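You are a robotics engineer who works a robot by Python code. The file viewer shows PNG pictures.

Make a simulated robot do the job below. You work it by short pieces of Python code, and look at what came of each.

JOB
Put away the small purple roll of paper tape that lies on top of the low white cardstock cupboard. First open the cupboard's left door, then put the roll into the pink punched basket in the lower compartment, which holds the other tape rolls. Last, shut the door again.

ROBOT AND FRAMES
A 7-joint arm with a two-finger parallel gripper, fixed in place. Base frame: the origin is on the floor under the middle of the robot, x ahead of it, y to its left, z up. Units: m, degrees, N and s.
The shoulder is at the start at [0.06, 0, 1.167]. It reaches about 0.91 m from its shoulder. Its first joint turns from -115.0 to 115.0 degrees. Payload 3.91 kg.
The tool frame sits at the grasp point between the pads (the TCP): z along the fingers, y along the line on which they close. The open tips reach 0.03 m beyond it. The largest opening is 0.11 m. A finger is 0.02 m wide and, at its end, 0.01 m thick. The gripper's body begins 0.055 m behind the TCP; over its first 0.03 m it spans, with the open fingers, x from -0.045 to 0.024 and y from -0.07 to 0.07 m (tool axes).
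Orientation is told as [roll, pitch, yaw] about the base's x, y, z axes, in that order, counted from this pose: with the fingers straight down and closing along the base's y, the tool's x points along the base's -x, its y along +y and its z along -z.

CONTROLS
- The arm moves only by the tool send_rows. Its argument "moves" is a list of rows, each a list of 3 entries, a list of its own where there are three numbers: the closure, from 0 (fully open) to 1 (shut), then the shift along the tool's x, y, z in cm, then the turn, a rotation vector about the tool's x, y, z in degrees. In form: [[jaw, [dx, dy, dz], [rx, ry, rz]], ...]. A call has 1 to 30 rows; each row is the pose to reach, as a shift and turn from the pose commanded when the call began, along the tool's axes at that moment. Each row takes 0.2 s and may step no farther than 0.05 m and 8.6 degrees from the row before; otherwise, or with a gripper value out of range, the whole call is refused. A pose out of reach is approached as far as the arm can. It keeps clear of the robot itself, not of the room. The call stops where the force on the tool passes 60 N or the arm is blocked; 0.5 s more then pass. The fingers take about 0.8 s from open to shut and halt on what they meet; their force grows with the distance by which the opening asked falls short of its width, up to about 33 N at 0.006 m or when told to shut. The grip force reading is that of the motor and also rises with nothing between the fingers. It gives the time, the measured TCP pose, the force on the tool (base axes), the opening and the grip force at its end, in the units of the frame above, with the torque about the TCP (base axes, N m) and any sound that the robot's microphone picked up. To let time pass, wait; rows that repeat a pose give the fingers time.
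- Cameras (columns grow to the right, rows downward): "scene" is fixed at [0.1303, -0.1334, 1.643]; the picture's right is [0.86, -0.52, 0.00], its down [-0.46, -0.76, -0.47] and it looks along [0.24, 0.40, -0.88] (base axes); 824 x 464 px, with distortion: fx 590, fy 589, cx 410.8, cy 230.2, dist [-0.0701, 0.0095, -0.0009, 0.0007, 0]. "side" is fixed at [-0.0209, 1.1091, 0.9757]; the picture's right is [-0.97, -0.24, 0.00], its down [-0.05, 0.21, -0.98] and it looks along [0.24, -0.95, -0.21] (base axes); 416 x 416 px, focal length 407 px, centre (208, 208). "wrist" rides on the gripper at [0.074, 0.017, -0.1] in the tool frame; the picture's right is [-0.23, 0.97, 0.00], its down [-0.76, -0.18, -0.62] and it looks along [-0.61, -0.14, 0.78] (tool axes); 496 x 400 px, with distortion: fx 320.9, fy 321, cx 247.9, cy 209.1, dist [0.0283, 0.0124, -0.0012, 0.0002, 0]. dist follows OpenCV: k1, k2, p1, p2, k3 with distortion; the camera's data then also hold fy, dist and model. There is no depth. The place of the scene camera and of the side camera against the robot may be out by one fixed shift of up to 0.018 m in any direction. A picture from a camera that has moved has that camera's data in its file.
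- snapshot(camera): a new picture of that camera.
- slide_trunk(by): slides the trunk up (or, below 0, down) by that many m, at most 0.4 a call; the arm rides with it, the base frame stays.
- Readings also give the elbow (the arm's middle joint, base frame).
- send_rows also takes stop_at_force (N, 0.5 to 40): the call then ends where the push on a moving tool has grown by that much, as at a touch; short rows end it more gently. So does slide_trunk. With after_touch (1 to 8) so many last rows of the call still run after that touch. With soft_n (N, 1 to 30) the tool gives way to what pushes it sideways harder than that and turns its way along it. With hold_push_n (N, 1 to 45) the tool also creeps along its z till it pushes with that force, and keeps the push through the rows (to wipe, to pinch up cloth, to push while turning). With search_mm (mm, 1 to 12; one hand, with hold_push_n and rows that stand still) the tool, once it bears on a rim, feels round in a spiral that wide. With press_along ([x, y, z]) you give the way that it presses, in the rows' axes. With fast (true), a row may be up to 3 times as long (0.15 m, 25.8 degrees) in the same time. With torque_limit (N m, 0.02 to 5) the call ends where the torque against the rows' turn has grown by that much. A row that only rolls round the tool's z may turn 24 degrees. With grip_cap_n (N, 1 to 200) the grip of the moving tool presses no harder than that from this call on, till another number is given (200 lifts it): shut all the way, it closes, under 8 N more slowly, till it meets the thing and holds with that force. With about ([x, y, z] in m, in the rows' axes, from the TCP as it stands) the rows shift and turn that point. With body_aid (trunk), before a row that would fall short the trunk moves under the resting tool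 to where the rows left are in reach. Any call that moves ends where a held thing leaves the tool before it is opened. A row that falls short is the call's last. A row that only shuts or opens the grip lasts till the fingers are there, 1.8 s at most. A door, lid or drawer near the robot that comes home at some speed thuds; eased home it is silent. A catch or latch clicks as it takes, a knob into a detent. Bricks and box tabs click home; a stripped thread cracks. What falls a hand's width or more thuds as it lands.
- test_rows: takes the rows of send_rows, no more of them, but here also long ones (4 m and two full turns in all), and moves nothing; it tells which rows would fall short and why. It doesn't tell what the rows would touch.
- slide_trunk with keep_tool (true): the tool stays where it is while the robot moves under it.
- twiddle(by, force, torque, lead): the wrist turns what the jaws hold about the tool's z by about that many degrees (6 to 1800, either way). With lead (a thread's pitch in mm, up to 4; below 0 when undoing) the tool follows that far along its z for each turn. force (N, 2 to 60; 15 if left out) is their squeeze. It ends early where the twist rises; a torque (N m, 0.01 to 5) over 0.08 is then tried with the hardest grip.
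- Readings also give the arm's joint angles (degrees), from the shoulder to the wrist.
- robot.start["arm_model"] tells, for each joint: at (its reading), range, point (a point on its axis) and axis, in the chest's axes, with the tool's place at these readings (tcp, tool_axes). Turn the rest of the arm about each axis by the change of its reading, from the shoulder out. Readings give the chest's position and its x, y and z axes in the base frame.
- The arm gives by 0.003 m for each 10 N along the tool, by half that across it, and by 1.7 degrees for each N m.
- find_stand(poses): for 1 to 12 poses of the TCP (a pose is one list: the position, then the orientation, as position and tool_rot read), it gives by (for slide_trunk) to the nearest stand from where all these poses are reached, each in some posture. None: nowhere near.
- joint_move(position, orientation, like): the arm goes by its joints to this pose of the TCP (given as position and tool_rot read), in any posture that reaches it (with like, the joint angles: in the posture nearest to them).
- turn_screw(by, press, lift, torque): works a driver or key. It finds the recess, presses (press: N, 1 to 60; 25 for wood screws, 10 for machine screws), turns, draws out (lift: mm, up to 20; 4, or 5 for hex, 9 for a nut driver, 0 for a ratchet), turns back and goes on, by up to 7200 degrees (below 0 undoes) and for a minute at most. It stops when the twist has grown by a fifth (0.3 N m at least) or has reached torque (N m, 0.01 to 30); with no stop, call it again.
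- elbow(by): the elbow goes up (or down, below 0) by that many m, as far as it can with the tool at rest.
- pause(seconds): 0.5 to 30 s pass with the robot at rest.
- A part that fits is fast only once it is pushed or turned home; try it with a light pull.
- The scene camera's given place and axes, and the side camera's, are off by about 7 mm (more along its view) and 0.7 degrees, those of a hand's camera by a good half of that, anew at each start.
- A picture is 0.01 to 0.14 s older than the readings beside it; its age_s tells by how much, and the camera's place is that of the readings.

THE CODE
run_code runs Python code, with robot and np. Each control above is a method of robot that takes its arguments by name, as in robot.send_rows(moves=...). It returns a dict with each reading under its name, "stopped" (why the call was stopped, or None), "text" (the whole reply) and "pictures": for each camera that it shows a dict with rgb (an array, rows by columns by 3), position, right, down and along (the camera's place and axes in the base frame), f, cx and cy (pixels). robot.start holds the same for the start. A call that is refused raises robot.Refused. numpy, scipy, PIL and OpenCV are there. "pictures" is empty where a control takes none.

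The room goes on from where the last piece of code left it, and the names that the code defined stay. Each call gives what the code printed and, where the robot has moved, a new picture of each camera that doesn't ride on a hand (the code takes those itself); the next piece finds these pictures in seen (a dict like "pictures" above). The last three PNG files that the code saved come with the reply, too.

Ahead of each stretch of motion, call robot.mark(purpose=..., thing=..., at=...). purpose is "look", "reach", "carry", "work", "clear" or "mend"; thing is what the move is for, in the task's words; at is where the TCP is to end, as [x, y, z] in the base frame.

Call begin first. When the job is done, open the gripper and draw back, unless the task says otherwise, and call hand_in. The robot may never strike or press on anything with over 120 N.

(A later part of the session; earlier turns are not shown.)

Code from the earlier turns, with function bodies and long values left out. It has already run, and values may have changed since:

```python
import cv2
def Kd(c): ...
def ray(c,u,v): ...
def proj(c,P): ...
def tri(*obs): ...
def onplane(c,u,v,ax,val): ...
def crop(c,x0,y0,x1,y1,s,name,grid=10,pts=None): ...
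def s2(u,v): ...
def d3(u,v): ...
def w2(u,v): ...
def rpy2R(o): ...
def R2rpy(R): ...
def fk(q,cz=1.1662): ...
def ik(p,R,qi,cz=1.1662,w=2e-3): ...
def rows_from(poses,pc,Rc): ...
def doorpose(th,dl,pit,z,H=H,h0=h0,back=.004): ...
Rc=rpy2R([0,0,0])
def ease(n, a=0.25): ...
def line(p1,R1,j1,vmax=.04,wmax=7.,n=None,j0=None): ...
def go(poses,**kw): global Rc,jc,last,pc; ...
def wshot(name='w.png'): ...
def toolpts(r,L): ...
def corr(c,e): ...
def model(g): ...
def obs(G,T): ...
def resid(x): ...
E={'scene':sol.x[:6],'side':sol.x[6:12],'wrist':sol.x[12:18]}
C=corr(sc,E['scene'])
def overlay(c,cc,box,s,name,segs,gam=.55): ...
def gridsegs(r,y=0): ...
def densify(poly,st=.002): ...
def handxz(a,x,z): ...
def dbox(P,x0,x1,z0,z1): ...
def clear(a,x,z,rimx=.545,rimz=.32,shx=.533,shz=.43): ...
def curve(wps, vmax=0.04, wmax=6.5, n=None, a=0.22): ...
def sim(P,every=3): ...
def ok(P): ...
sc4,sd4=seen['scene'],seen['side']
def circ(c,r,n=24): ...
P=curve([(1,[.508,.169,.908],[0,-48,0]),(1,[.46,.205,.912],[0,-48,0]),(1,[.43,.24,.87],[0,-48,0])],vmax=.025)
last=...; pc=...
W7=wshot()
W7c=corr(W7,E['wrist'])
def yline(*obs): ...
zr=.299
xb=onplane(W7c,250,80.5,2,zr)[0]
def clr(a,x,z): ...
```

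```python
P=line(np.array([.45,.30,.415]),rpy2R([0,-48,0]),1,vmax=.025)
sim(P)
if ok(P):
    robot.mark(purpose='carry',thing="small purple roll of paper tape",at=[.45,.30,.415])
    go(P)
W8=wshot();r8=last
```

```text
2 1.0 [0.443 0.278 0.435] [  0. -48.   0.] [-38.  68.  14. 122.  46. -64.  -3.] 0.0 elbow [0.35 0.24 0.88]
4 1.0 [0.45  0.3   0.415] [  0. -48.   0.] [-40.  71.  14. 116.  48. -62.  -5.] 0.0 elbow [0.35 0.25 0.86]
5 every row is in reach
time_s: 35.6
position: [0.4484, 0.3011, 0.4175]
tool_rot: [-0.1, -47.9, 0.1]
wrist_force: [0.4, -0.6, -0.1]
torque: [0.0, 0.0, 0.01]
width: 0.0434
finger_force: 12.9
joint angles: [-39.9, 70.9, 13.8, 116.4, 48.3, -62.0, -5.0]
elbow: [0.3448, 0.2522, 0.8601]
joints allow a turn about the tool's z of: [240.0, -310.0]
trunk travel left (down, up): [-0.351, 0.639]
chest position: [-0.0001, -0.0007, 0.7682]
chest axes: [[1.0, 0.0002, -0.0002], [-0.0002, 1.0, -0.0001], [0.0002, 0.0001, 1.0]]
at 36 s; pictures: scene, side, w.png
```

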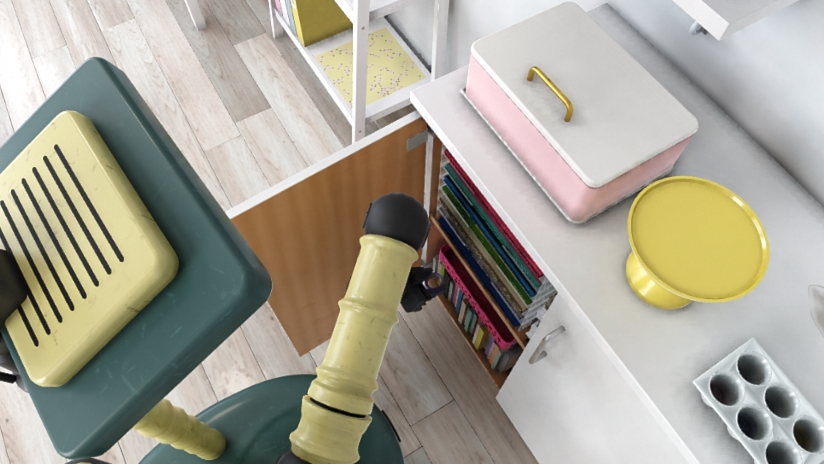

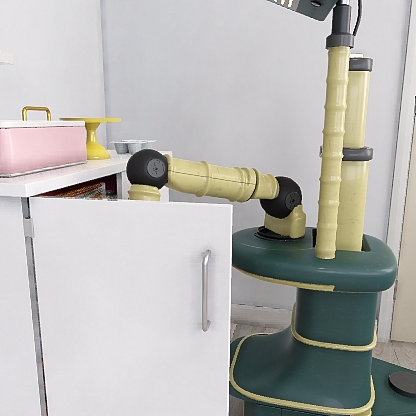

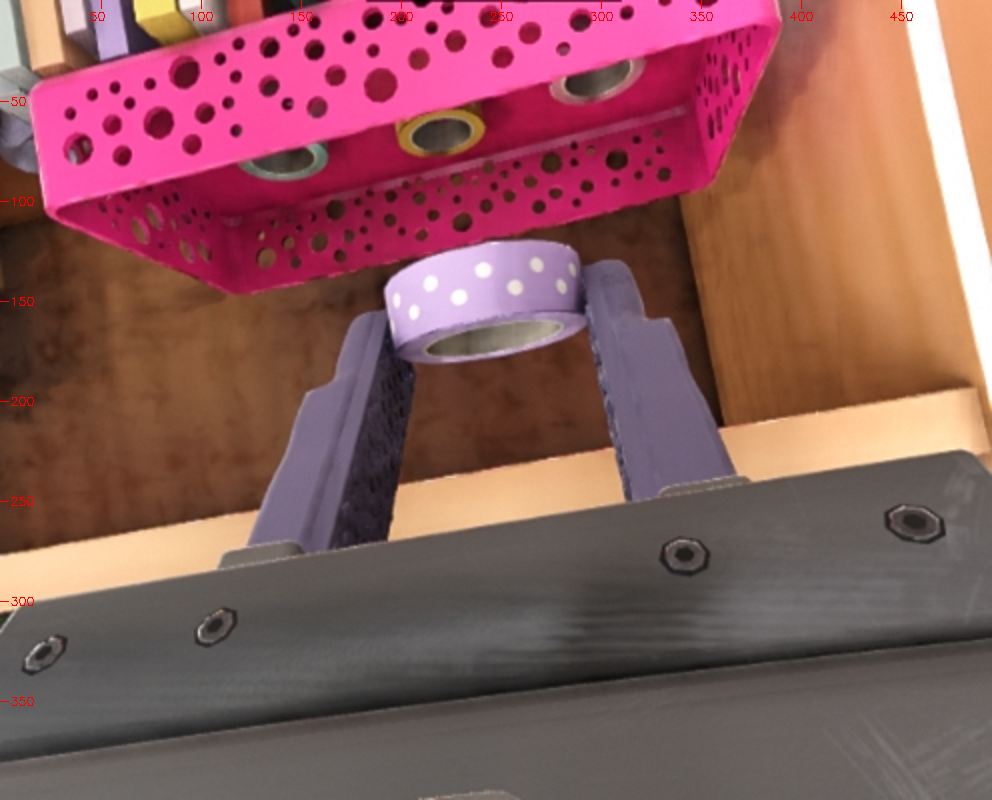

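```python
W8c=corr(W8,E['wrist'])
crop(W8,0,20,200,160,6,'a.png')
crop(W8,180,0,400,130,6,'b.png')
print('shelf under',yline((C,430.5,219.5),(C,522.5,349),(W7c,25,207),(W7c,495,107),(W8c,0,276),(W8c,480,194)))
print('rim front',yline((C,446,261),(C,500.5,336.5),(W7c,105,32.5),(W7c,210,3.5),(W8c,35,102.5),(W8c,360,17.5)))
print('green',tri((W7c,195.5,22.5),(W8c,141,79)))
print('yellow',tri((W7c,272,10.5),(W8c,220.5,66)))
print('hole back',tri((W7c,274,62),(W8c,230.5,110.5)),tri((W7c,351,30),(W8c,308,79)),tri((W7c,176.5,82.5),(W8c,132.5,128.5)))
print('hole front',tri((W7c,110.7,5.5),(W8c,38.5,74)),tri((W7c,132.3,8),(W8c,61,77)))
```

```text
shelf under (array([0.5347, 0.4308]), array([ 0.0012, -0.0007, -0.0011, -0.0008,  0.0013,  0.0004]))
rim front (array([0.5487, 0.299 ]), array([ 0.0022, -0.0024,  0.0008,  0.0003, -0.0007, -0.0002]))
green (array([0.6245, 0.1907, 0.2572]), [0.0008, 0.0008])
yellow (array([0.6401, 0.271 , 0.2561]), [0.0004, 0.0004])
hole back (array([0.6996, 0.2643, 0.2799]), [0.0005, 0.0005]) (array([0.7042, 0.3613, 0.2631]), [0.0001, 0.0001]) (array([0.7039, 0.1347, 0.2721]), [0.0008, 0.0008])
hole front (array([0.5555, 0.1351, 0.2725]), [0.0009, 0.0009]) (array([0.5569, 0.1531, 0.2786]), [0.0009, 0.0009])
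at 36 s; pictures: a.png, b.png
```

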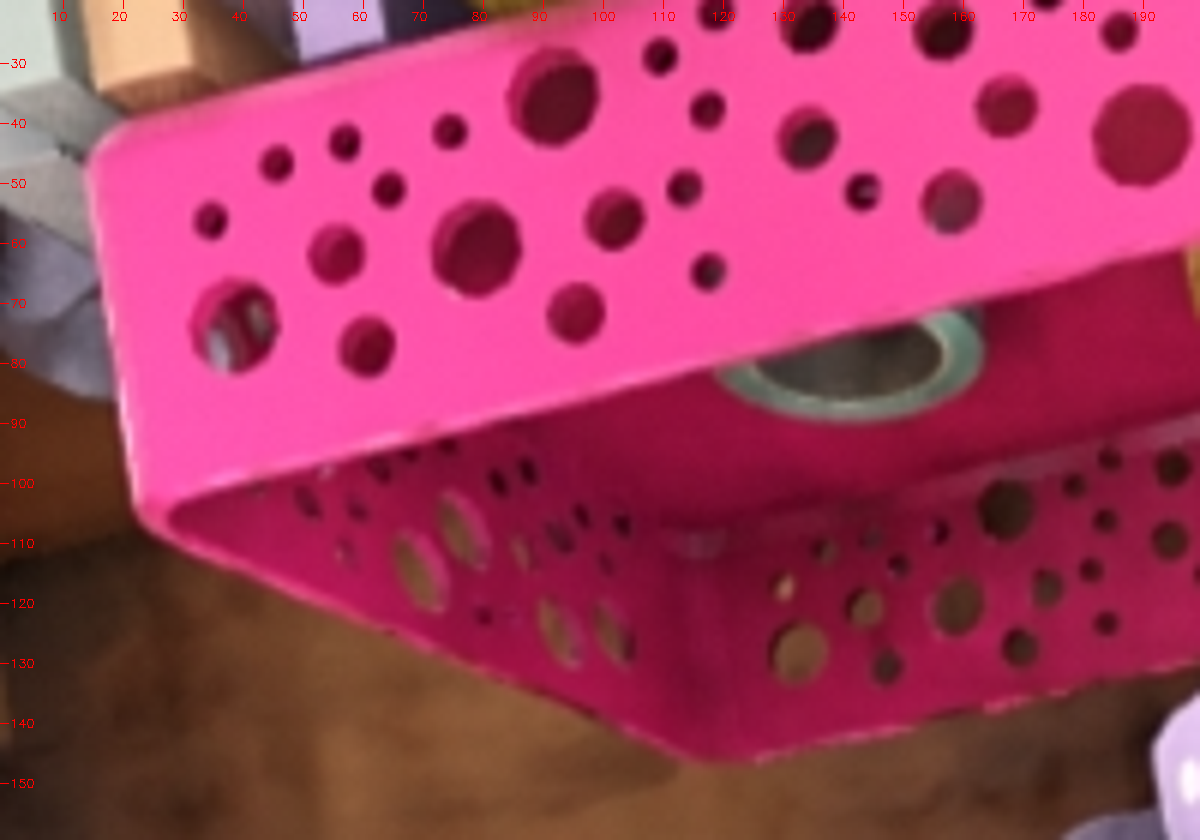

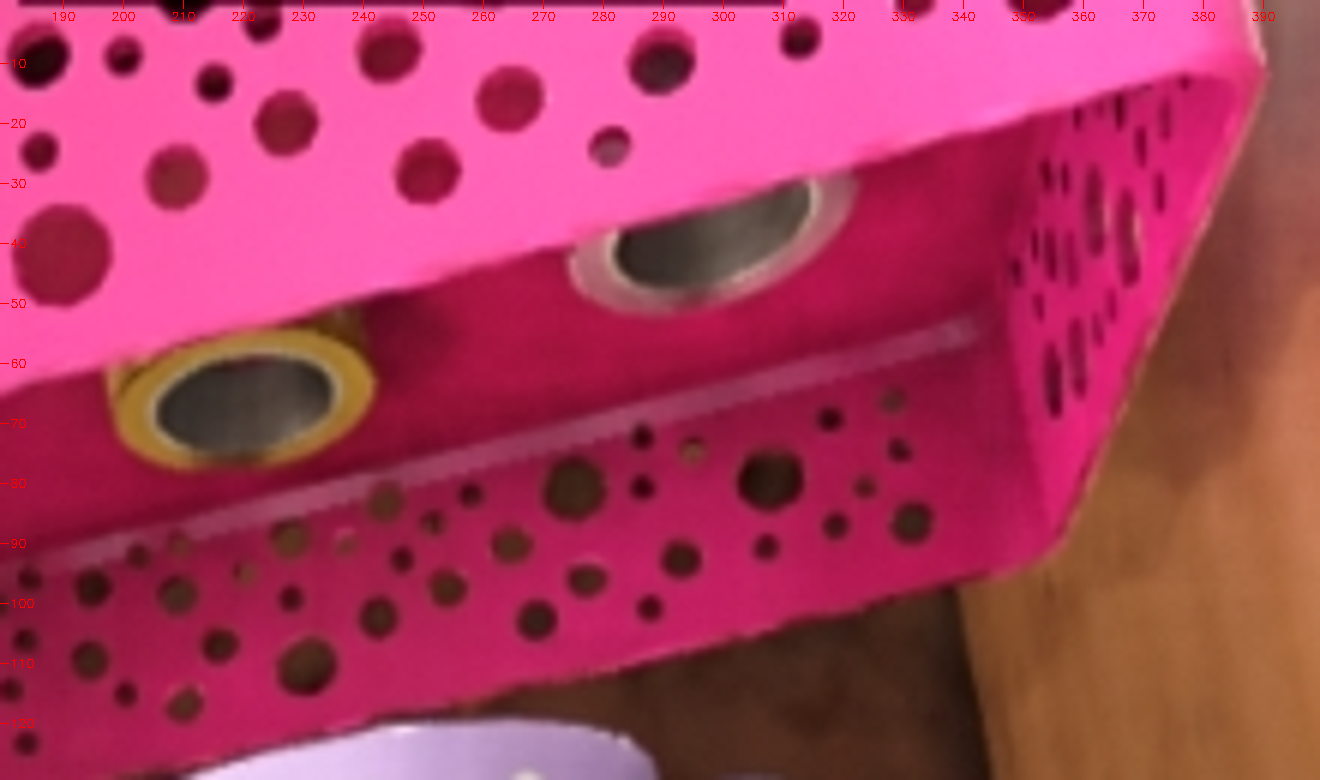

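```python
rr=robot.snapshot(camera='wrist');W8b=rr['pictures']['wrist'];print(W8['position'],W8b['position'],W7['position'])
print(cv2.phaseCorrelate(np.float32(W8['rgb'][:110,:,1]),np.float32(W8b['rgb'][:110,:,1])))
for nm,c,L in(('W7',W7c,[(105,32.5),(210,3.5),(170,100),(250,80.5),(385,45),(130,71),(415,13)]),('W8',W8c,[(40,100.3),(190,62.5),(360,17.3),(130,145.5),(250,109.5),(340,96),(65,125),(373,56)])):
    print(nm,[onplane(c,*uv,2,.299)[:2].round(4).tolist() for uv in L])
print('green',[onplane(c,*uv,2,.264)[:2] for c,uv in[(W7c,(195.5,22.5)),(W8c,(141,79))]],'back edge',onplane(W7c,194,37,2,.264),onplane(W8c,141,89.8,2,.264))
print('yellow',[onplane(c,*uv,2,.264)[:2] for c,uv in[(W7c,(272,10.5)),(W8c,(220.5,66.5)),(W8c,(199,70)),(W8c,(242,63))]])
print('pink',[onplane(W8c,*uv,2,.264)[:2] for uv in[(298.3,37.5),(274.5,43),(322,31)]])
print('floor band',[onplane(W8c,*uv,0,x) for uv,x in[((300,64),.684),((300,69.5),.689)]])
print('outer bottom',onplane(W8c,60,28.5,0,.551))
def allclr(a,x,z):
    s,c=np.sin(np.radians(a)),np.cos(np.radians(a))
    P=handxz(a,x,z)
    d=np.radians(a-48);Q=np.array(densify([(.015-.0225,-.0295),(.015+.0225,-.0295),(.015+.0225,-.0145),(.015-.0225,-.0145)]))
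    Q=Q@np.array([[np.cos(d),np.sin(d)],[-np.sin(d),np.cos(d)]])+[x,z]
    A=np.r_[P,Q]
    return np.array([dbox(A,.545,.554,0,.301),dbox(A,.533,1,.43,.85),dbox(A,.592,.630,0,.264),dbox(A,.689,.70,0,.301)])
for a in(50,52,54,56):
    print(a,[(round(x,3),)+tuple(np.round(max((allclr(a,x,z)[:3].min(),z) for z in np.arange(.27,.40,.002)),3).tolist()) for x in (.5,.52,.54,.56,.58,.6,.61,.62,.63,.643)])
    print('   end',[allclr(a,.643,z).round(3).tolist() for z in(.30,.295,.29,.28,.277)])
```

```text
[0.3258 0.3191 0.4281] [0.3258 0.3191 0.4281] [0.3062 0.2567 0.4818]
((0.004925646949374141, 0.0035192883319012935), 0.9959095858256022)
W7 [[0.5474, 0.1296], [0.5483, 0.2207], [0.6899, 0.1262], [0.6907, 0.2312], [0.6892, 0.3901], [0.6079, 0.1175], [0.641, 0.4057]]
W8 [[0.5487, 0.1393], [0.5481, 0.2637], [0.5488, 0.3855], [0.6893, 0.1358], [0.6626, 0.2913], [0.6845, 0.3893], [0.5983, 0.1208], [0.6099, 0.4076]]
green [array([0.6137, 0.1925]), array([0.6142, 0.1957])] back edge [0.6349 0.1836 0.264 ] [0.6336 0.1854 0.264 ]
yellow [array([0.6279, 0.2703]), array([0.6275, 0.2731]), array([0.6239, 0.252 ]), array([0.6311, 0.2943])]
pink [array([0.6133, 0.3499]), array([0.6119, 0.3282]), array([0.6132, 0.371 ])]
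floor band [array([0.684 , 0.3536, 0.2532]), array([0.689 , 0.353 , 0.2569])]
outer bottom [0.551  0.1637 0.2451]
50 [(0.5, 0.05, 0.38), (0.52, 0.032, 0.386), (0.54, 0.014, 0.346), (0.56, 0.007, 0.338), (0.58, 0.018, 0.316), (0.6, 0.014, 0.308), (0.61, 0.01, 0.304), (0.62, 0.004, 0.298), (0.63, 0.0, 0.296), (0.643, 0.006, 0.276)]
   end [[0.025, -0.008, 0.009, 0.007], [0.025, -0.005, 0.007, 0.007], [0.024, -0.002, 0.006, 0.007], [0.017, 0.004, 0.006, 0.007], [0.014, 0.007, 0.006, 0.007]]
52 [(0.5, 0.05, 0.378), (0.52, 0.034, 0.382), (0.54, 0.016, 0.348), (0.56, 0.008, 0.34), (0.58, 0.018, 0.316), (0.6, 0.017, 0.312), (0.61, 0.013, 0.308), (0.62, 0.008, 0.302), (0.63, 0.004, 0.298), (0.643, 0.007, 0.284)]
   end [[0.025, -0.003, 0.01, 0.007], [0.025, -0.0, 0.008, 0.007], [0.022, 0.003, 0.007, 0.007], [0.014, 0.01, 0.007, 0.007], [0.011, 0.013, 0.007, 0.007]]
54 [(0.5, 0.051, 0.378), (0.52, 0.037, 0.38), (0.54, 0.018, 0.35), (0.56, 0.009, 0.342), (0.58, 0.019, 0.318), (0.6, 0.019, 0.314), (0.61, 0.016, 0.31), (0.62, 0.011, 0.306), (0.63, 0.007, 0.302), (0.643, 0.008, 0.29)]
   end [[0.024, 0.001, 0.01, 0.006], [0.023, 0.005, 0.009, 0.006], [0.019, 0.009, 0.008, 0.006], [0.011, 0.017, 0.007, 0.006], [0.008, 0.019, 0.007, 0.006]]
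56 [(0.5, 0.052, 0.378), (0.52, 0.04, 0.378), (0.54, 0.02, 0.352), (0.56, 0.011, 0.342), (0.58, 0.02, 0.32), (0.6, 0.022, 0.316), (0.61, 0.018, 0.314), (0.62, 0.014, 0.308), (0.63, 0.01, 0.304), (0.643, 0.01, 0.296)]
   end [[0.024, 0.006, 0.011, 0.005], [0.02, 0.01, 0.01, 0.005], [0.016, 0.015, 0.009, 0.005], [0.008, 0.023, 0.008, 0.005], [0.005, 0.025, 0.008, 0.005]]
at 36 s; pictures: none, as the robot has not moved
```

```python
P=curve([(1,[.495,.24,.376],[0,-55,0]),(1,[.545,.221,.348],[0,-60,0]),(1,[.565,.22,.340],[0,-60,0]),(1,[.59,.22,.324],[0,-60,0]),(1,[.61,.22,.317],[0,-60,0])],vmax=.018)
for j,p,R in P:
    a=-R2rpy(R)[1];print(p.round(3),round(a,1),allclr(a,p[0],p[2]).round(3))
Pe=[(1,np.array(p),rpy2R([0,-a,0])) for p,a in[([.625,.22,.311],59),([.638,.219,.303],57.5),([.643,.218,.292],55),([.643,.218,.279],52)]]
for j,p,R in Pe:
    a=-R2rpy(R)[1];print(p.round(3),round(a,1),allclr(a,p[0],p[2]).round(3))
sim(P+Pe);ok(P+Pe)
```

```text
[0.451 0.298 0.414] 48.2 [0.101 0.054 0.159 0.217]
[0.453 0.292 0.411] 48.7 [0.097 0.053 0.155 0.214]
[0.458 0.282 0.406] 49.7 [0.09  0.053 0.148 0.207]
[0.467 0.268 0.398] 51.1 [0.08  0.053 0.137 0.196]
[0.476 0.256 0.39 ] 52.5 [0.069 0.055 0.125 0.184]
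[0.487 0.246 0.382] 54.0 [0.058 0.056 0.112 0.17 ]
[0.5   0.237 0.373] 55.6 [0.048 0.056 0.099 0.156]
[0.513 0.23  0.364] 57.5 [0.038 0.048 0.086 0.14 ]
[0.528 0.224 0.356] 59.1 [0.028 0.036 0.074 0.123]
[0.543 0.221 0.349] 60.0 [0.018 0.024 0.064 0.106]
[0.559 0.22  0.342] 60.0 [0.012 0.017 0.054 0.089]
[0.575 0.22  0.334] 60.0 [0.019 0.016 0.043 0.073]
[0.589 0.22  0.324] 60.0 [0.028 0.018 0.03  0.057]
[0.6  0.22 0.32] 60.0 [0.026 0.023 0.025 0.046]
[0.608 0.22  0.318] 60.0 [0.023 0.025 0.023 0.039]
[0.61  0.22  0.317] 60.0 [0.023 0.024 0.023 0.036]
[0.625 0.22  0.311] 59.0 [0.021 0.017 0.017 0.022]
[0.638 0.219 0.303] 57.5 [0.023 0.011 0.01  0.009]
[0.643 0.218 0.292] 55.0 [0.019 0.01  0.009 0.005]
[0.643 0.218 0.279] 52.0 [0.013 0.011 0.007 0.007]
2 1.0 [0.458 0.282 0.406] [  0. -50.   0.] [-39.  73.  12. 116.  44. -64.  -2.] 0.0 elbow [0.35 0.24 0.85]
5 1.0 [0.487 0.246 0.382] [  0. -54.   0.] [-36.  78.   8. 114.  37. -69.   1.] 0.0 elbow [0.37 0.23 0.81]
8 1.0 [0.528 0.224 0.356] [  0. -59.   0.] [-33.  84.   4. 107.  33. -71.   3.] 0.0 elbow [0.38 0.22 0.77]
11 1.0 [0.575 0.22  0.334] [  0. -60.   0.] [-31.  87.   2.  97.  31. -65.   0.] 0.0 elbow [0.39 0.2  0.75]
14 1.0 [0.608 0.22  0.318] [  0. -60.   0.] [-30.  90.   1.  89.  31. -60.  -2.] 0.0 elbow [0.4  0.19 0.73]
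17 1 [0.638 0.219 0.303] [  0. -58.   0.] [-28.  92.   1.  81.  31. -52.  -5.] 0.0 elbow [0.4  0.18 0.72]
19 1 [0.643 0.218 0.279] [  0. -52.   0.] [-27.  94.   1.  77.  32. -44.  -8.] 0.0 elbow [0.4  0.17 0.71]
20 every row is in reach
at 36 s; pictures: scene, side
```

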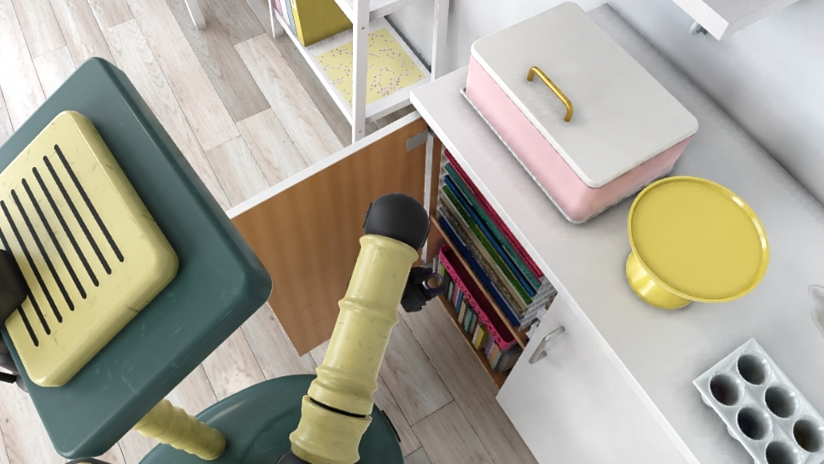

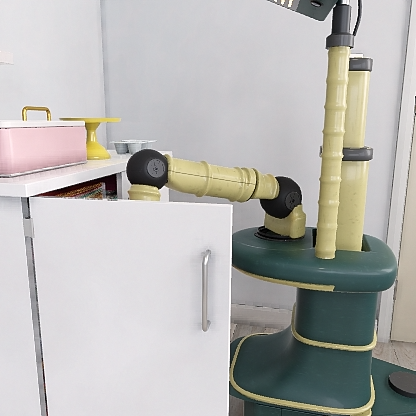

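```python
robot.mark(purpose='carry',thing="small purple roll of paper tape",at=[.643,.218,.279])
go(P);W9=wshot();r9=last
sc9=robot.snapshot(camera='scene')['pictures']['scene']
overlay(sc9,C,(405,215,545,385),7,'a.png',[])
```

```text
time_s: 39.7
position: [0.609, 0.2224, 0.3174]
tool_rot: [0.1, -59.9, -0.1]
wrist_force: [0.0, -0.6, 0.2]
torque: [0.0, -0.01, -0.01]
width: 0.0434
finger_force: 13.2
joint angles: [-29.9, 89.8, 1.3, 89.0, 30.9, -59.6, -1.9]
elbow: [0.3978, 0.1903, 0.7309]
joints allow a turn about the tool's z of: [170.0, -120.0]
trunk travel left (down, up): [-0.351, 0.639]
chest position: [-0.0001, -0.0007, 0.7682]
chest axes: [[1.0, 0.0001, -0.0001], [-0.0001, 1.0, -0.0002], [0.0001, 0.0002, 1.0]]
at 40 s; pictures: scene, side, w.png, a.png
```

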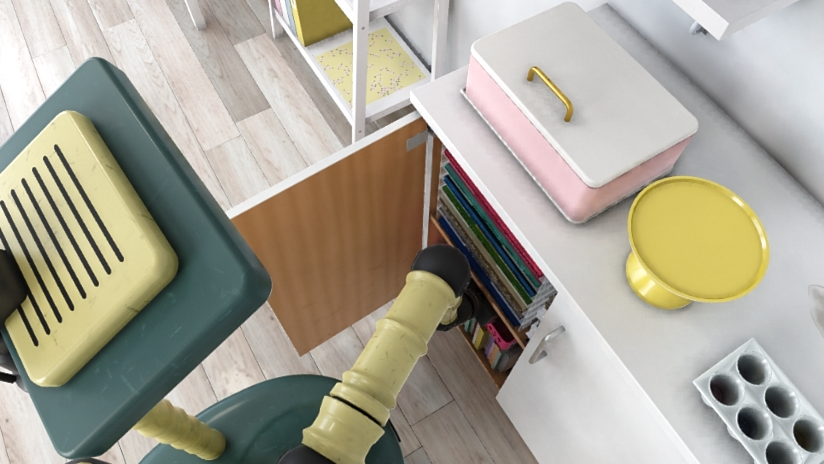

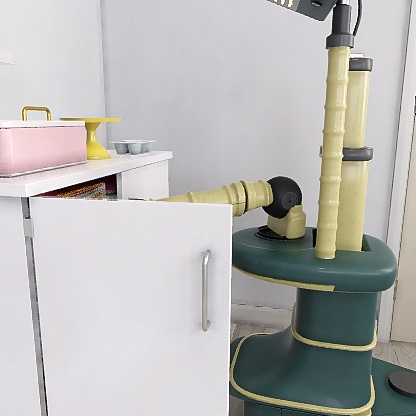

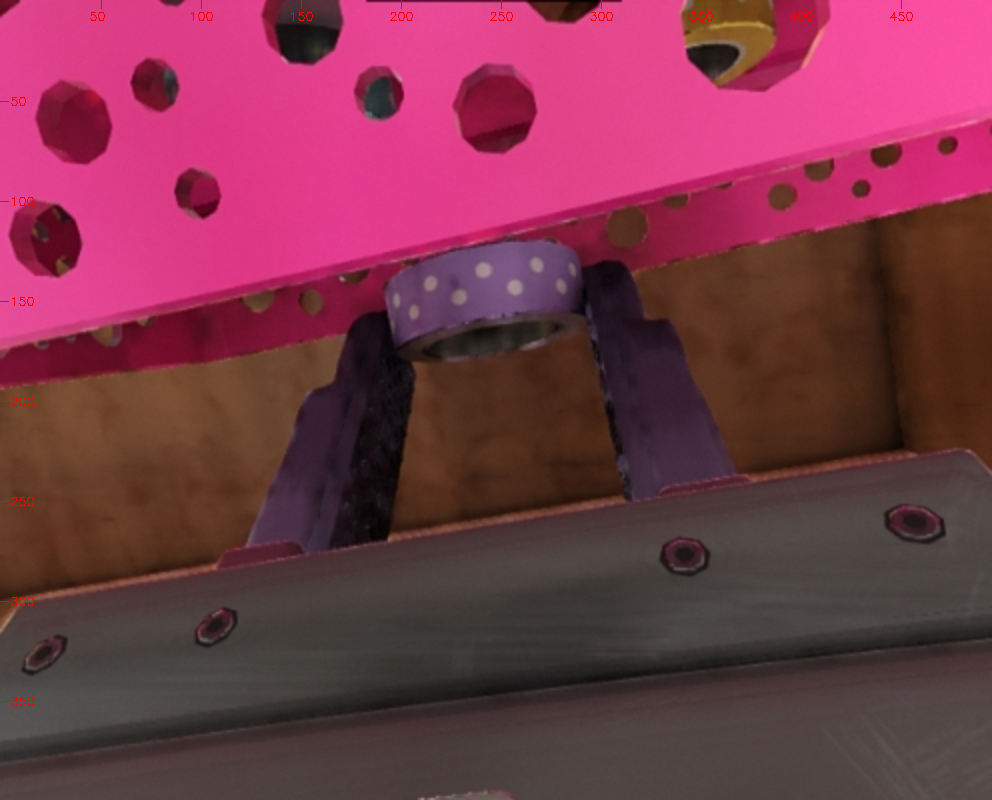

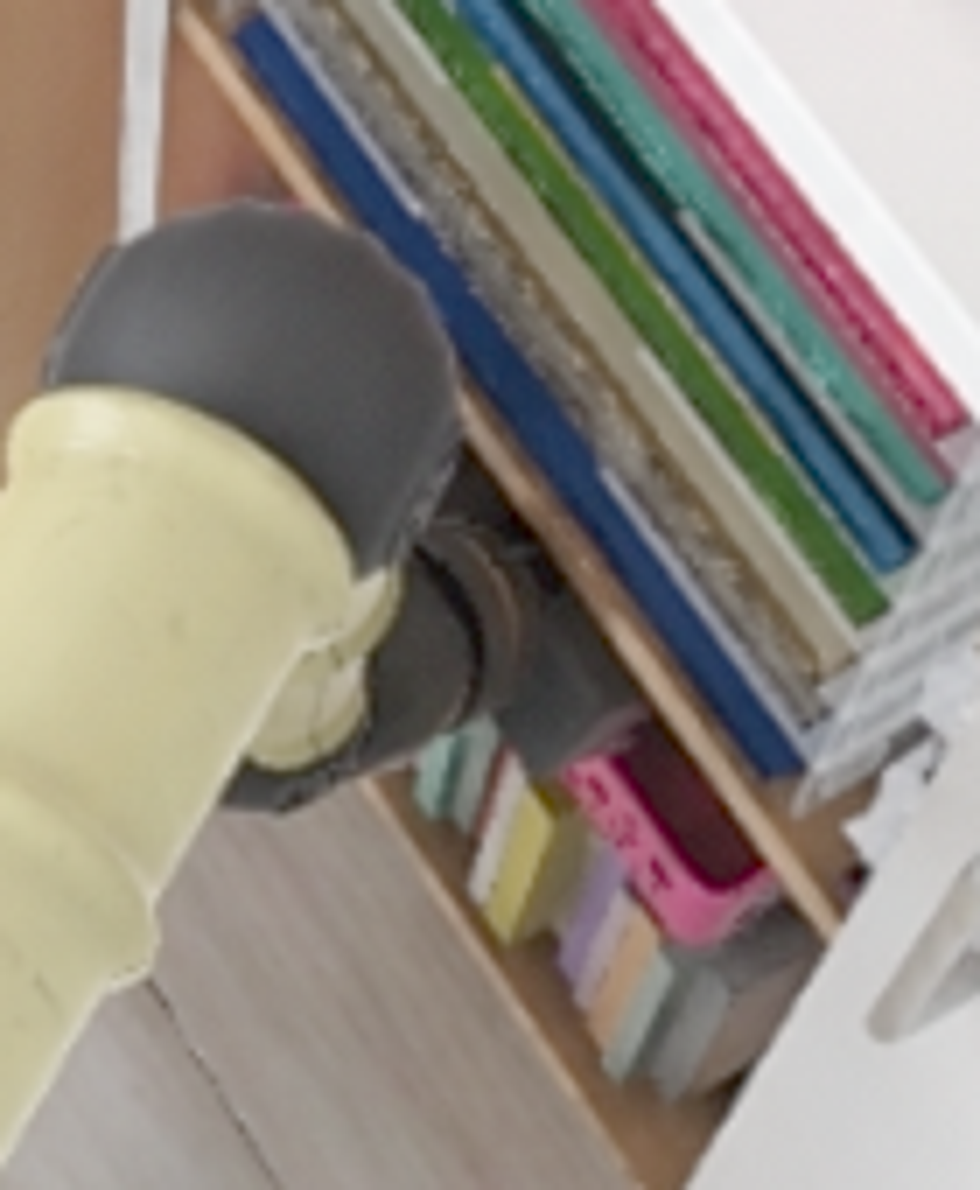

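```python
W9c=corr(W9,E['wrist']);print(W9c['position'])
print('rim front',yline((W7c,105,32.5),(W7c,210,3.5),(W8c,40,100.3),(W8c,360,17.3),(W9c,0,174.5),(W9c,495,59)))
print('rim back',yline((W7c,170,100),(W7c,385,45),(W8c,130,145.5),(W8c,340,96),(W9c,0,193),(W9c,495,97)))
print('hole back',tri((W7c,274,62),(W8c,230.5,110.5),(W9c,313.5,113.5)))
print('hole front',tri((W8c,158.2,53),(W9c,247,54)),tri((W8c,95.7,71.7),(W9c,22.5,118.5)),tri((W8c,117.5,64.7),(W9c,98.3,96.3)))
for nm,c in(('fit',W9c),('raw',W9)):
    print(nm,'roll top centre',onplane(c,246,169.5,0,.609+.0177))
print('raw hole back',tri((W7,274,62),(W8,230.5,110.5),(W9,313.5,113.5)))
```

```text
[0.4812 0.2407 0.3049]
rim front (array([0.554, 0.295]), array([ 0.0008,  0.0003, -0.0007, -0.0008,  0.0002,  0.0002]))
rim back (array([0.705 , 0.2918]), array([ 0.0001,  0.0004, -0.0014,  0.0003,  0.0045, -0.0038]))
hole back (array([0.6995, 0.2638, 0.2803]), [0.0008, 0.0009, 0.0013])
hole front (array([0.5582, 0.2368, 0.2799]), [0.0007, 0.0007]) (array([0.5496, 0.1869, 0.2856]), [0.0015, 0.0015]) (array([0.5521, 0.204 , 0.2835]), [0.0014, 0.0014])
fit roll top centre [0.6267 0.2218 0.3063]
raw roll top centre [0.6267 0.2209 0.3046]
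raw hole back (array([0.701 , 0.263 , 0.2784]), [0.001, 0.001, 0.0015])
at 40 s; pictures: none, as the robot has not moved
```

```python
for z in(.258,.261):
    print('green',[onplane(c,*uv,2,z)[:2] for c,uv in[(W7c,(195.5,22.5)),(W8c,(141,79))]],'yellow',[onplane(c,*uv,2,z)[:2] for c,uv in[(W7c,(272,10.5)),(W8c,(220.5,66.5))]])
print('floor-back band',yline((W8c,300,64),(W7c,320,22.5),(W9c,247,61)))
def allclr(a,x,z):
    P=handxz(a,x,z)
    d=np.radians(a-48);Q=np.array(densify([(.015-.0225,-.0295),(.015+.0225,-.0295),(.015+.0225,-.0145),(.015-.0225,-.0145)]))
    Q=Q@np.array([[np.cos(d),np.sin(d)],[-np.sin(d),np.cos(d)]])+[x,z]
    A=np.r_[P,Q]
    return np.array([dbox(A,.547,.556,0,.297),dbox(A,.534,1,.429,.85),dbox(A,.598,.636,0,.26),dbox(A,.696,.71,0,.297),A[:,1].min()])
wp=[([.627,.22,.309],59),([.643,.219,.299],57.5),([.649,.218,.287],55),([.649,.218,.275],52.5),([.649,.218,.270],51.5)]
Pe=curve([(1,p,[0,-a,0]) for p,a in wp],vmax=.006,wmax=2,a=.1)
for j,p,R in Pe:
    a=-R2rpy(R)[1];print(p.round(3),round(a,1),allclr(a,p[0],p[2]).round(3))
ok(Pe)
```

```text
green [array([0.6221, 0.1907]), array([0.6246, 0.1912])] yellow [array([0.6367, 0.2707]), array([0.6384, 0.2714])]
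green [array([0.6179, 0.1916]), array([0.6194, 0.1935])] yellow [array([0.6323, 0.2705]), array([0.6329, 0.2723])]
floor-back band (array([0.723, 0.233]), array([-0.0009,  0.0006,  0.0003]))
[0.612 0.22  0.316] 59.9 [0.026 0.024 0.026 0.041 0.284]
[0.617 0.22  0.314] 59.6 [0.024 0.022 0.023 0.036 0.282]
[0.623 0.22  0.311] 59.3 [0.023 0.02  0.021 0.031 0.281]
[0.628 0.22  0.309] 58.9 [0.023 0.016 0.018 0.026 0.278]
[0.633 0.22  0.306] 58.6 [0.024 0.013 0.016 0.021 0.276]
[0.638 0.219 0.303] 58.2 [0.024 0.012 0.013 0.016 0.273]
[0.643 0.219 0.299] 57.6 [0.024 0.011 0.01  0.012 0.269]
[0.646 0.219 0.295] 56.7 [0.022 0.011 0.008 0.008 0.265]
[0.649 0.218 0.29 ] 55.6 [0.02  0.01  0.009 0.006 0.259]
[0.649 0.218 0.284] 54.3 [0.018 0.011 0.008 0.006 0.254]
[0.649 0.218 0.278] 53.1 [0.014 0.012 0.007 0.007 0.248]
[0.649 0.218 0.272] 51.9 [0.01  0.012 0.007 0.008 0.242]
[0.649 0.218 0.27 ] 51.5 [0.009 0.012 0.006 0.008 0.24 ]
13 every row is in reach
at 40 s; pictures: scene, side
```

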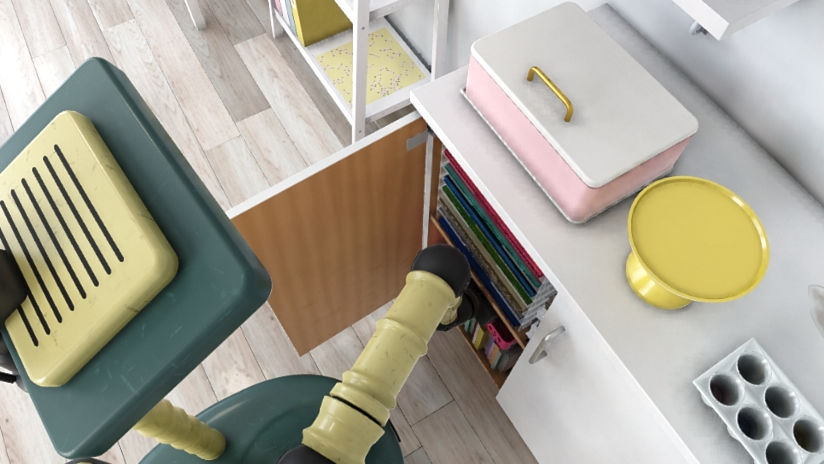

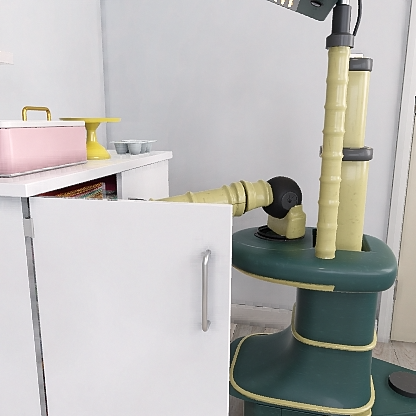

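```python
wp=[([.627,.22,.309],59),([.642,.219,.299],57.5),([.648,.218,.287],55),([.648,.218,.275],52.5),([.648,.218,.270],51.5)]
Pe=curve([(1,p,[0,-a,0]) for p,a in wp],vmax=.006,wmax=2,a=.1)
robot.mark(purpose='carry',thing="small purple roll of paper tape",at=[.648,.218,.273])
go(Pe,stop_at_force=2);W10=wshot();r10=last
sc10=robot.snapshot(camera='scene')['pictures']['scene']
overlay(sc10,C,(405,215,545,385),7,'a.png',[])
```

```text
time_s: 43.3
position: [0.6476, 0.2199, 0.2749]
tool_rot: [0.0, -52.1, 0.1]
wrist_force: [0.3, -0.1, 0.5]
torque: [0.02, 0.0, 0.03]
width: 0.0434
finger_force: 12.9
joint angles: [-26.8, 94.6, 0.7, 74.7, 32.1, -43.1, -8.0]
elbow: [0.4007, 0.1738, 0.7002]
joints allow a turn about the tool's z of: [160.0, -110.0]
trunk travel left (down, up): [-0.353, 0.637]
chest position: [-0.0001, -0.0007, 0.7682]
chest axes: [[1.0, -0.0002, -0.0002], [0.0002, 1.0, -0.0001], [0.0002, 0.0001, 1.0]]
stopped in row 13: the force on the tool changed by as much as was asked; the commanded pose now lies on the row's line, as far along as the tool got
at 43 s; pictures: scene, side, w.png, a.png
```

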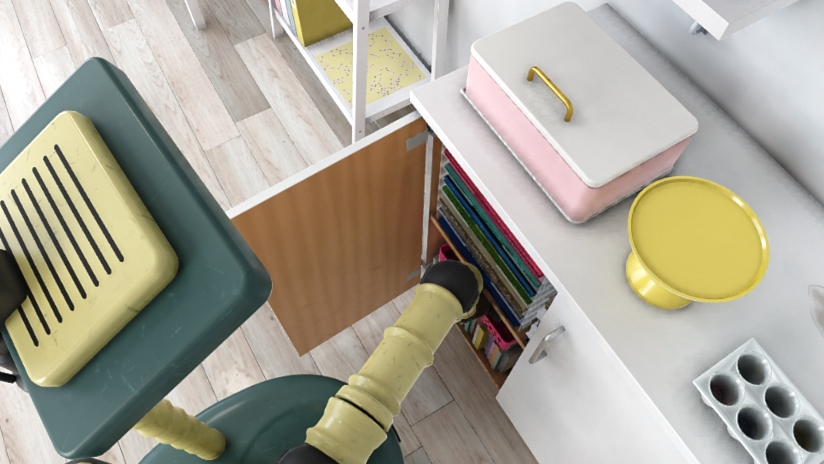

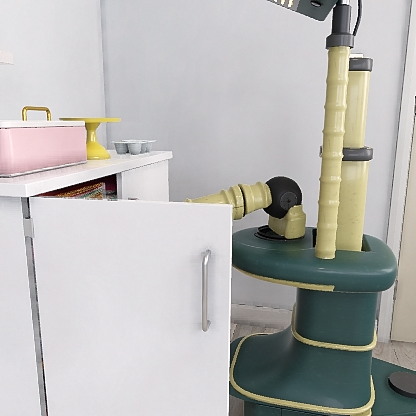

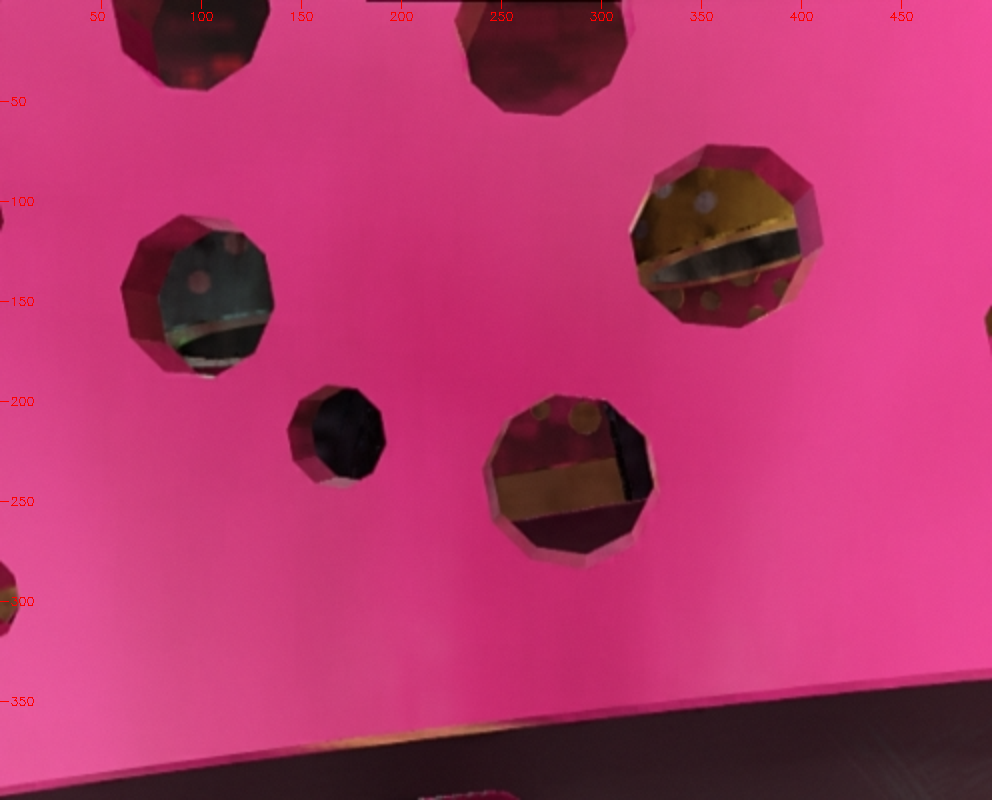

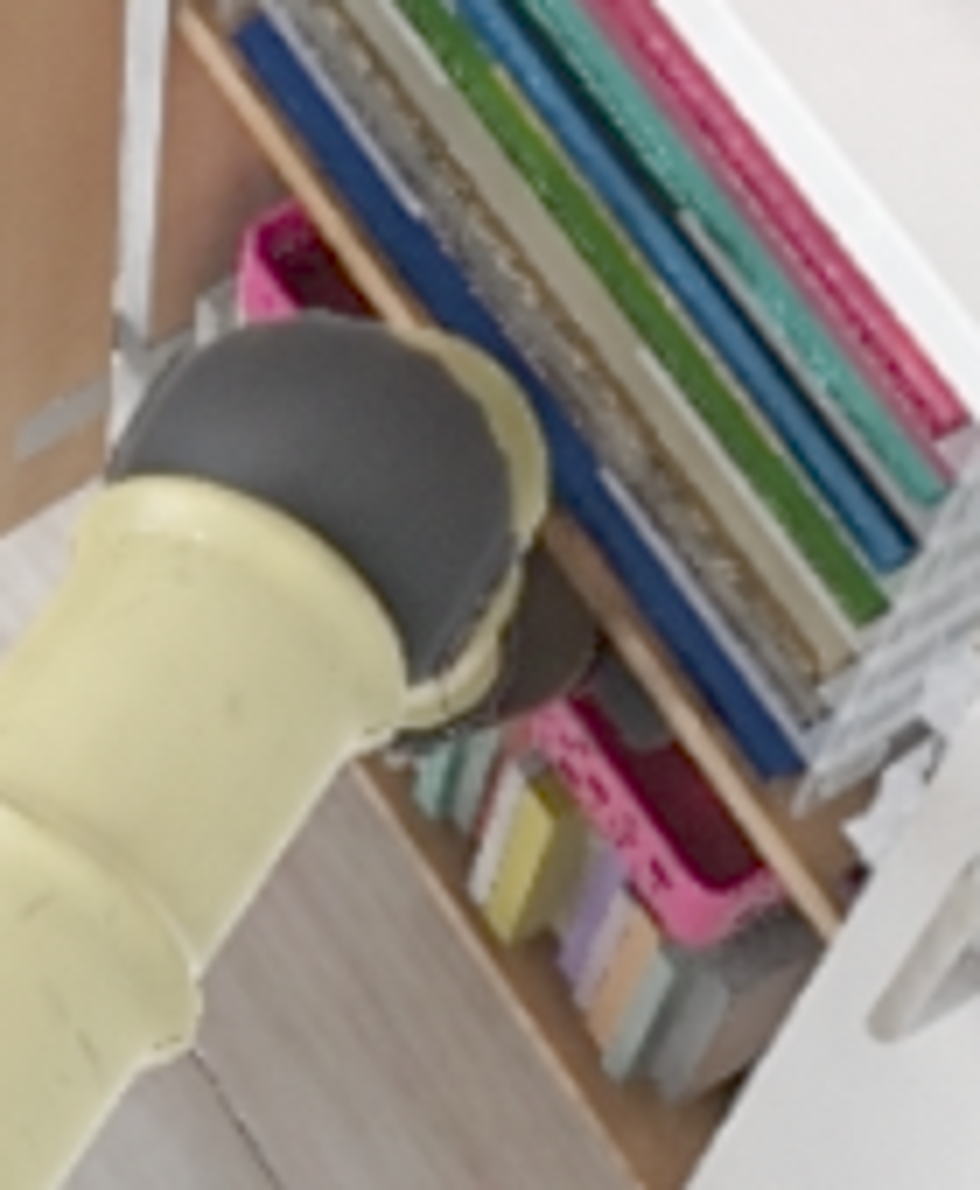

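```python
jc=.52
Pb=curve([(.52,[.647,.22,.288],[0,-55,0]),(.52,[.640,.22,.300],[0,-57.5,0]),(.52,[.61,.22,.317],[0,-59,0]),(.52,[.565,.22,.340],[0,-59,0]),(.52,[.53,.222,.357],[0,-58,0]),(.54,[.47,.235,.405],[0,-52,0]),(.58,[.40,.27,.52],[0,-42,0])],vmax=.02,a=.25)
for j,p,R in Pb:
    a=-R2rpy(R)[1];print(p.round(3),round(a,1),np.round(clear(a,p[0],p[2],rimx=.551,rimz=.297,shx=.534,shz=.429),3))
if ok(Pb):
    robot.mark(purpose='clear',thing="small purple roll of paper tape",at=[.40,.27,.52])
    go([(.52,pc,Rc)]+Pb);W11=wshot();r11=last
```

```text
[0.648 0.22  0.276] 52.5 [0.013 0.012]
[0.647 0.22  0.281] 53.5 [0.016 0.011]
[0.647 0.22  0.289] 55.2 [0.02  0.011]
[0.641 0.22  0.299] 57.3 [0.023 0.012]
[0.63  0.22  0.307] 58.4 [0.023 0.014]
[0.615 0.22  0.315] 59.0 [0.025 0.021]
[0.597 0.22  0.324] 59.0 [0.034 0.017]
[0.58  0.22  0.333] 59.0 [0.032 0.013]
[0.562 0.22  0.342] 59.0 [0.031 0.015]
[0.544 0.221 0.35 ] 58.6 [0.029 0.021]
[0.527 0.222 0.359] 57.8 [0.038 0.036]
[0.51  0.225 0.37 ] 56.6 [0.051 0.051]
[0.495 0.228 0.381] 55.0 [0.068 0.051]
[0.48  0.232 0.394] 53.3 [0.086 0.05 ]
[0.467 0.236 0.408] 51.7 [0.105 0.049]
[0.455 0.24  0.423] 50.1 [0.125 0.053]
[0.443 0.245 0.438] 48.7 [0.144 0.062]
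[0.432 0.249 0.454] 47.2 [0.163 0.073]
[0.423 0.254 0.47 ] 45.8 [0.182 0.083]
[0.415 0.259 0.485] 44.6 [0.199 0.091]
[0.409 0.263 0.497] 43.7 [0.212 0.097]
[0.405 0.266 0.507] 42.9 [0.223 0.101]
[0.402 0.268 0.514] 42.4 [0.23  0.104]
[0.4   0.27  0.519] 42.1 [0.235 0.106]
[0.4  0.27 0.52] 42.0 [0.236 0.106]
25 every row is in reach
time_s: 49.6
position: [0.3997, 0.2699, 0.5206]
tool_rot: [0.1, -41.8, -0.2]
wrist_force: [-0.3, -0.9, -0.9]
torque: [-0.01, -0.01, 0.0]
width: 0.0466
finger_force: 0.0
joint angles: [-38.9, 51.9, 16.4, 134.0, 53.5, -54.8, -5.5]
elbow: [0.3079, 0.2141, 0.9817]
joints allow a turn about the tool's z of: [220.0, -310.0]
trunk travel left (down, up): [-0.353, 0.637]
chest position: [-0.0001, -0.0007, 0.7682]
chest axes: [[1.0, -0.0003, -0.0002], [0.0003, 1.0, 0.0], [0.0002, 0.0, 1.0]]
at 50 s; pictures: scene, side, w.png
```

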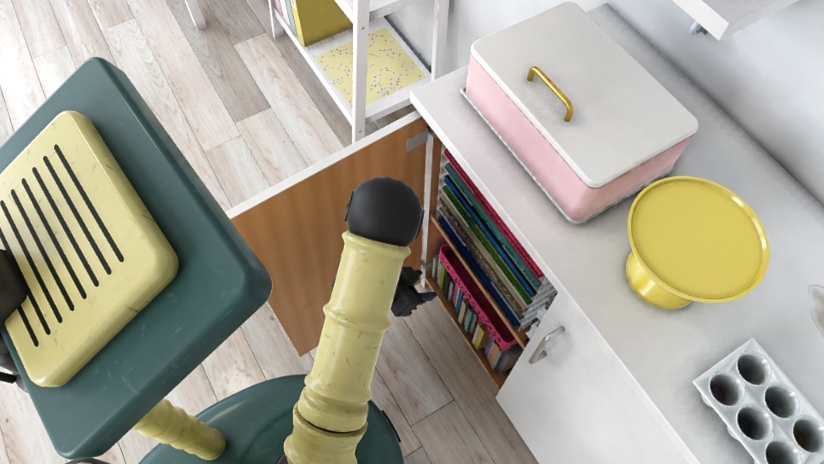

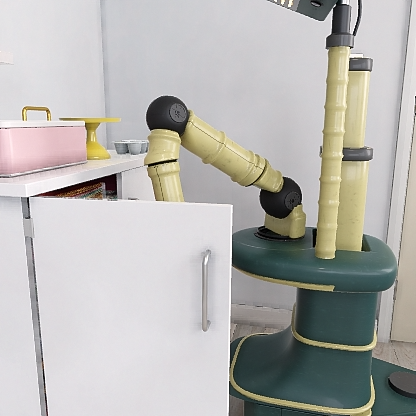

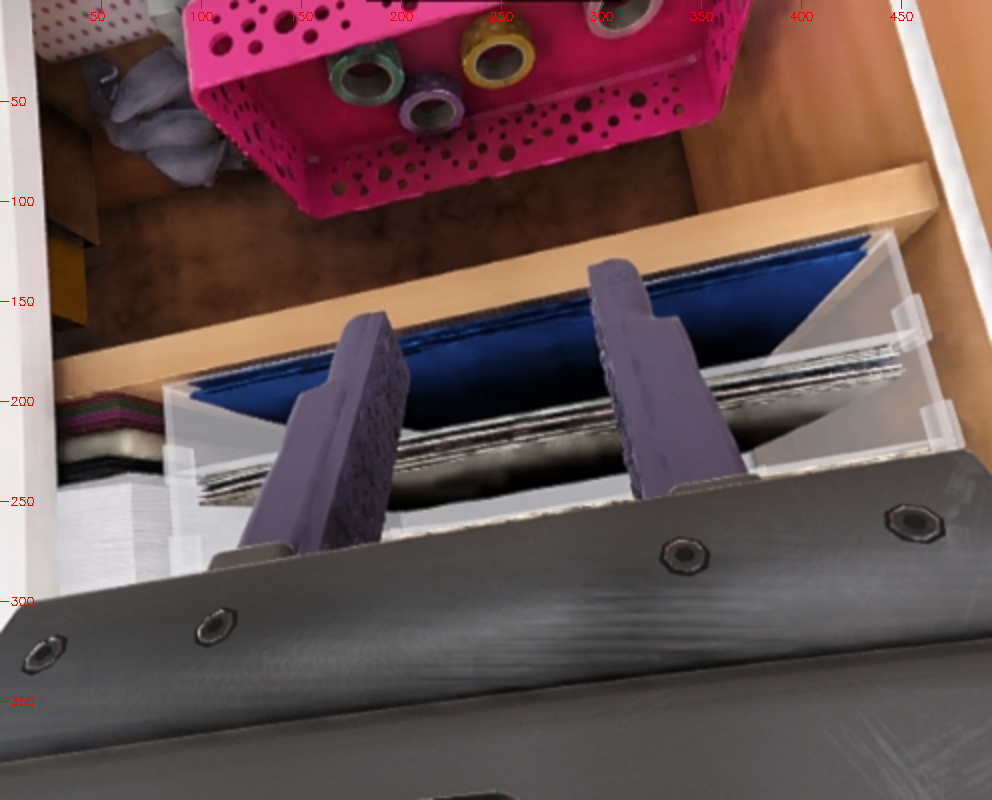

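```python
W11c=corr(W11,E['wrist'])
print([onplane(W11c,*uv,2,.26).round(3) for uv in[(216,55),(183,39),(249,30),(311,5)]])
print('door shift px',cv2.phaseCorrelate(np.float32(sd4['rgb'][235:345,180:228,1]),np.float32(seen['side']['rgb'][235:345,180:228,1])))
robot.mark(purpose='reach',thing="handle of the cupboard's left door",at=[.155,.468,.70])
r=robot.slide_trunk(by=.4);print(r['text']);last=r;pc=pc+[0,0,.4]
if not r['stopped']:
    P=curve([(.58,[.28,.385,.925],[0,-39,-40]),(.58,[.185,.475,.895],[0,-36,-74]),(.58,[.156,.493,.79],[0,-35,-88]),(.6,[.1552,.4684,.70],[0,-35,-88])])
    sim(P)
    if ok(P): go(P)
W12=wshot();r12=last
```

```text
[array([0.664, 0.221, 0.26 ]), array([0.621, 0.191, 0.26 ]), array([0.635, 0.272, 0.26 ]), array([0.624, 0.349, 0.26 ])]
door shift px ((-0.007779059481435979, 0.017796794456408804), 0.983467990739478)
time_s: 54.7
position: [0.399, 0.2704, 0.9205]
tool_rot: [0.1, -41.8, -0.2]
wrist_force: [0.2, 0.6, -0.3]
torque: [-0.01, -0.01, 0.0]
width: 0.0466
finger_force: 0.0
joint angles: [-38.6, 52.2, 16.8, 133.8, 53.6, -55.1, -5.8]
elbow: [0.3093, 0.2143, 1.3799]
trunk travel left (down, up): [-0.753, 0.237]
chest position: [-0.0002, -0.0006, 1.1682]
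chest axes: [[1.0, 0.0002, 0.0], [-0.0002, 1.0, 0.0], [0.0, 0.0, 1.0]]
2 0.58 [0.382 0.288 0.922] [  0. -42.  -6.] [-43.  52.  19. 131.  65. -55.  -7.] 0.0 elbow [0.29 0.23 1.38]
5 0.58 [0.331 0.336 0.925] [ -0. -40. -23.] [-50.  55.  25. 119.  93. -60. -11.] 0.0 elbow [0.27 0.27 1.36]
8 0.58 [0.275 0.39  0.925] [  0. -39. -42.] [-55.  60.  30. 103. 114. -70. -10.] 0.0 elbow [0.25 0.3  1.34]
11 0.58 [0.22  0.445 0.914] [  0. -37. -61.] [-60.  67.  33.  85. 129. -79.  -4.] 0.0 elbow [0.22 0.33 1.29]
14 0.58 [0.173 0.483 0.872] [  0. -36. -80.] [-65.  76.  33.  69. 139. -83.   6.] 0.0 elbow [0.21 0.36 1.23]
17 0.58 [0.156 0.49  0.761] [  0. -35. -88.] [-68.  91.  32.  54. 140. -80.   9.] 0.0 elbow [0.19 0.37 1.13]
20 0.6 [0.155 0.47  0.704] [  0. -35. -88.] [-69.  97.  31.  51. 139. -76.   9.] 0.0 elbow [0.18 0.36 1.09]
21 0.6 [0.155 0.468 0.7  ] [  0. -35. -88.] [-69.  98.  30.  51. 138. -76.   9.] 0.0 elbow [0.18 0.36 1.08]
22 every row is in reach
time_s: 59.4
position: [0.1559, 0.4681, 0.6992]
tool_rot: [-0.1, -35.1, -88.1]
wrist_force: [-0.3, -0.8, 0.2]
torque: [0.01, 0.01, 0.0]
width: 0.0439
finger_force: 0.0
joint angles: [-68.9, 96.9, 28.8, 51.7, 140.5, -75.3, 8.3]
elbow: [0.1789, 0.3632, 1.0865]
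joints allow a turn about the tool's z of: [170.0, -130.0]
trunk travel left (down, up): [-0.753, 0.237]
chest position: [0.0003, -0.0001, 1.1676]
chest axes: [[1.0, -0.0001, -0.0002], [0.0001, 1.0, -0.0002], [0.0002, 0.0002, 1.0]]
at 59 s; pictures: scene, side, w.png
```

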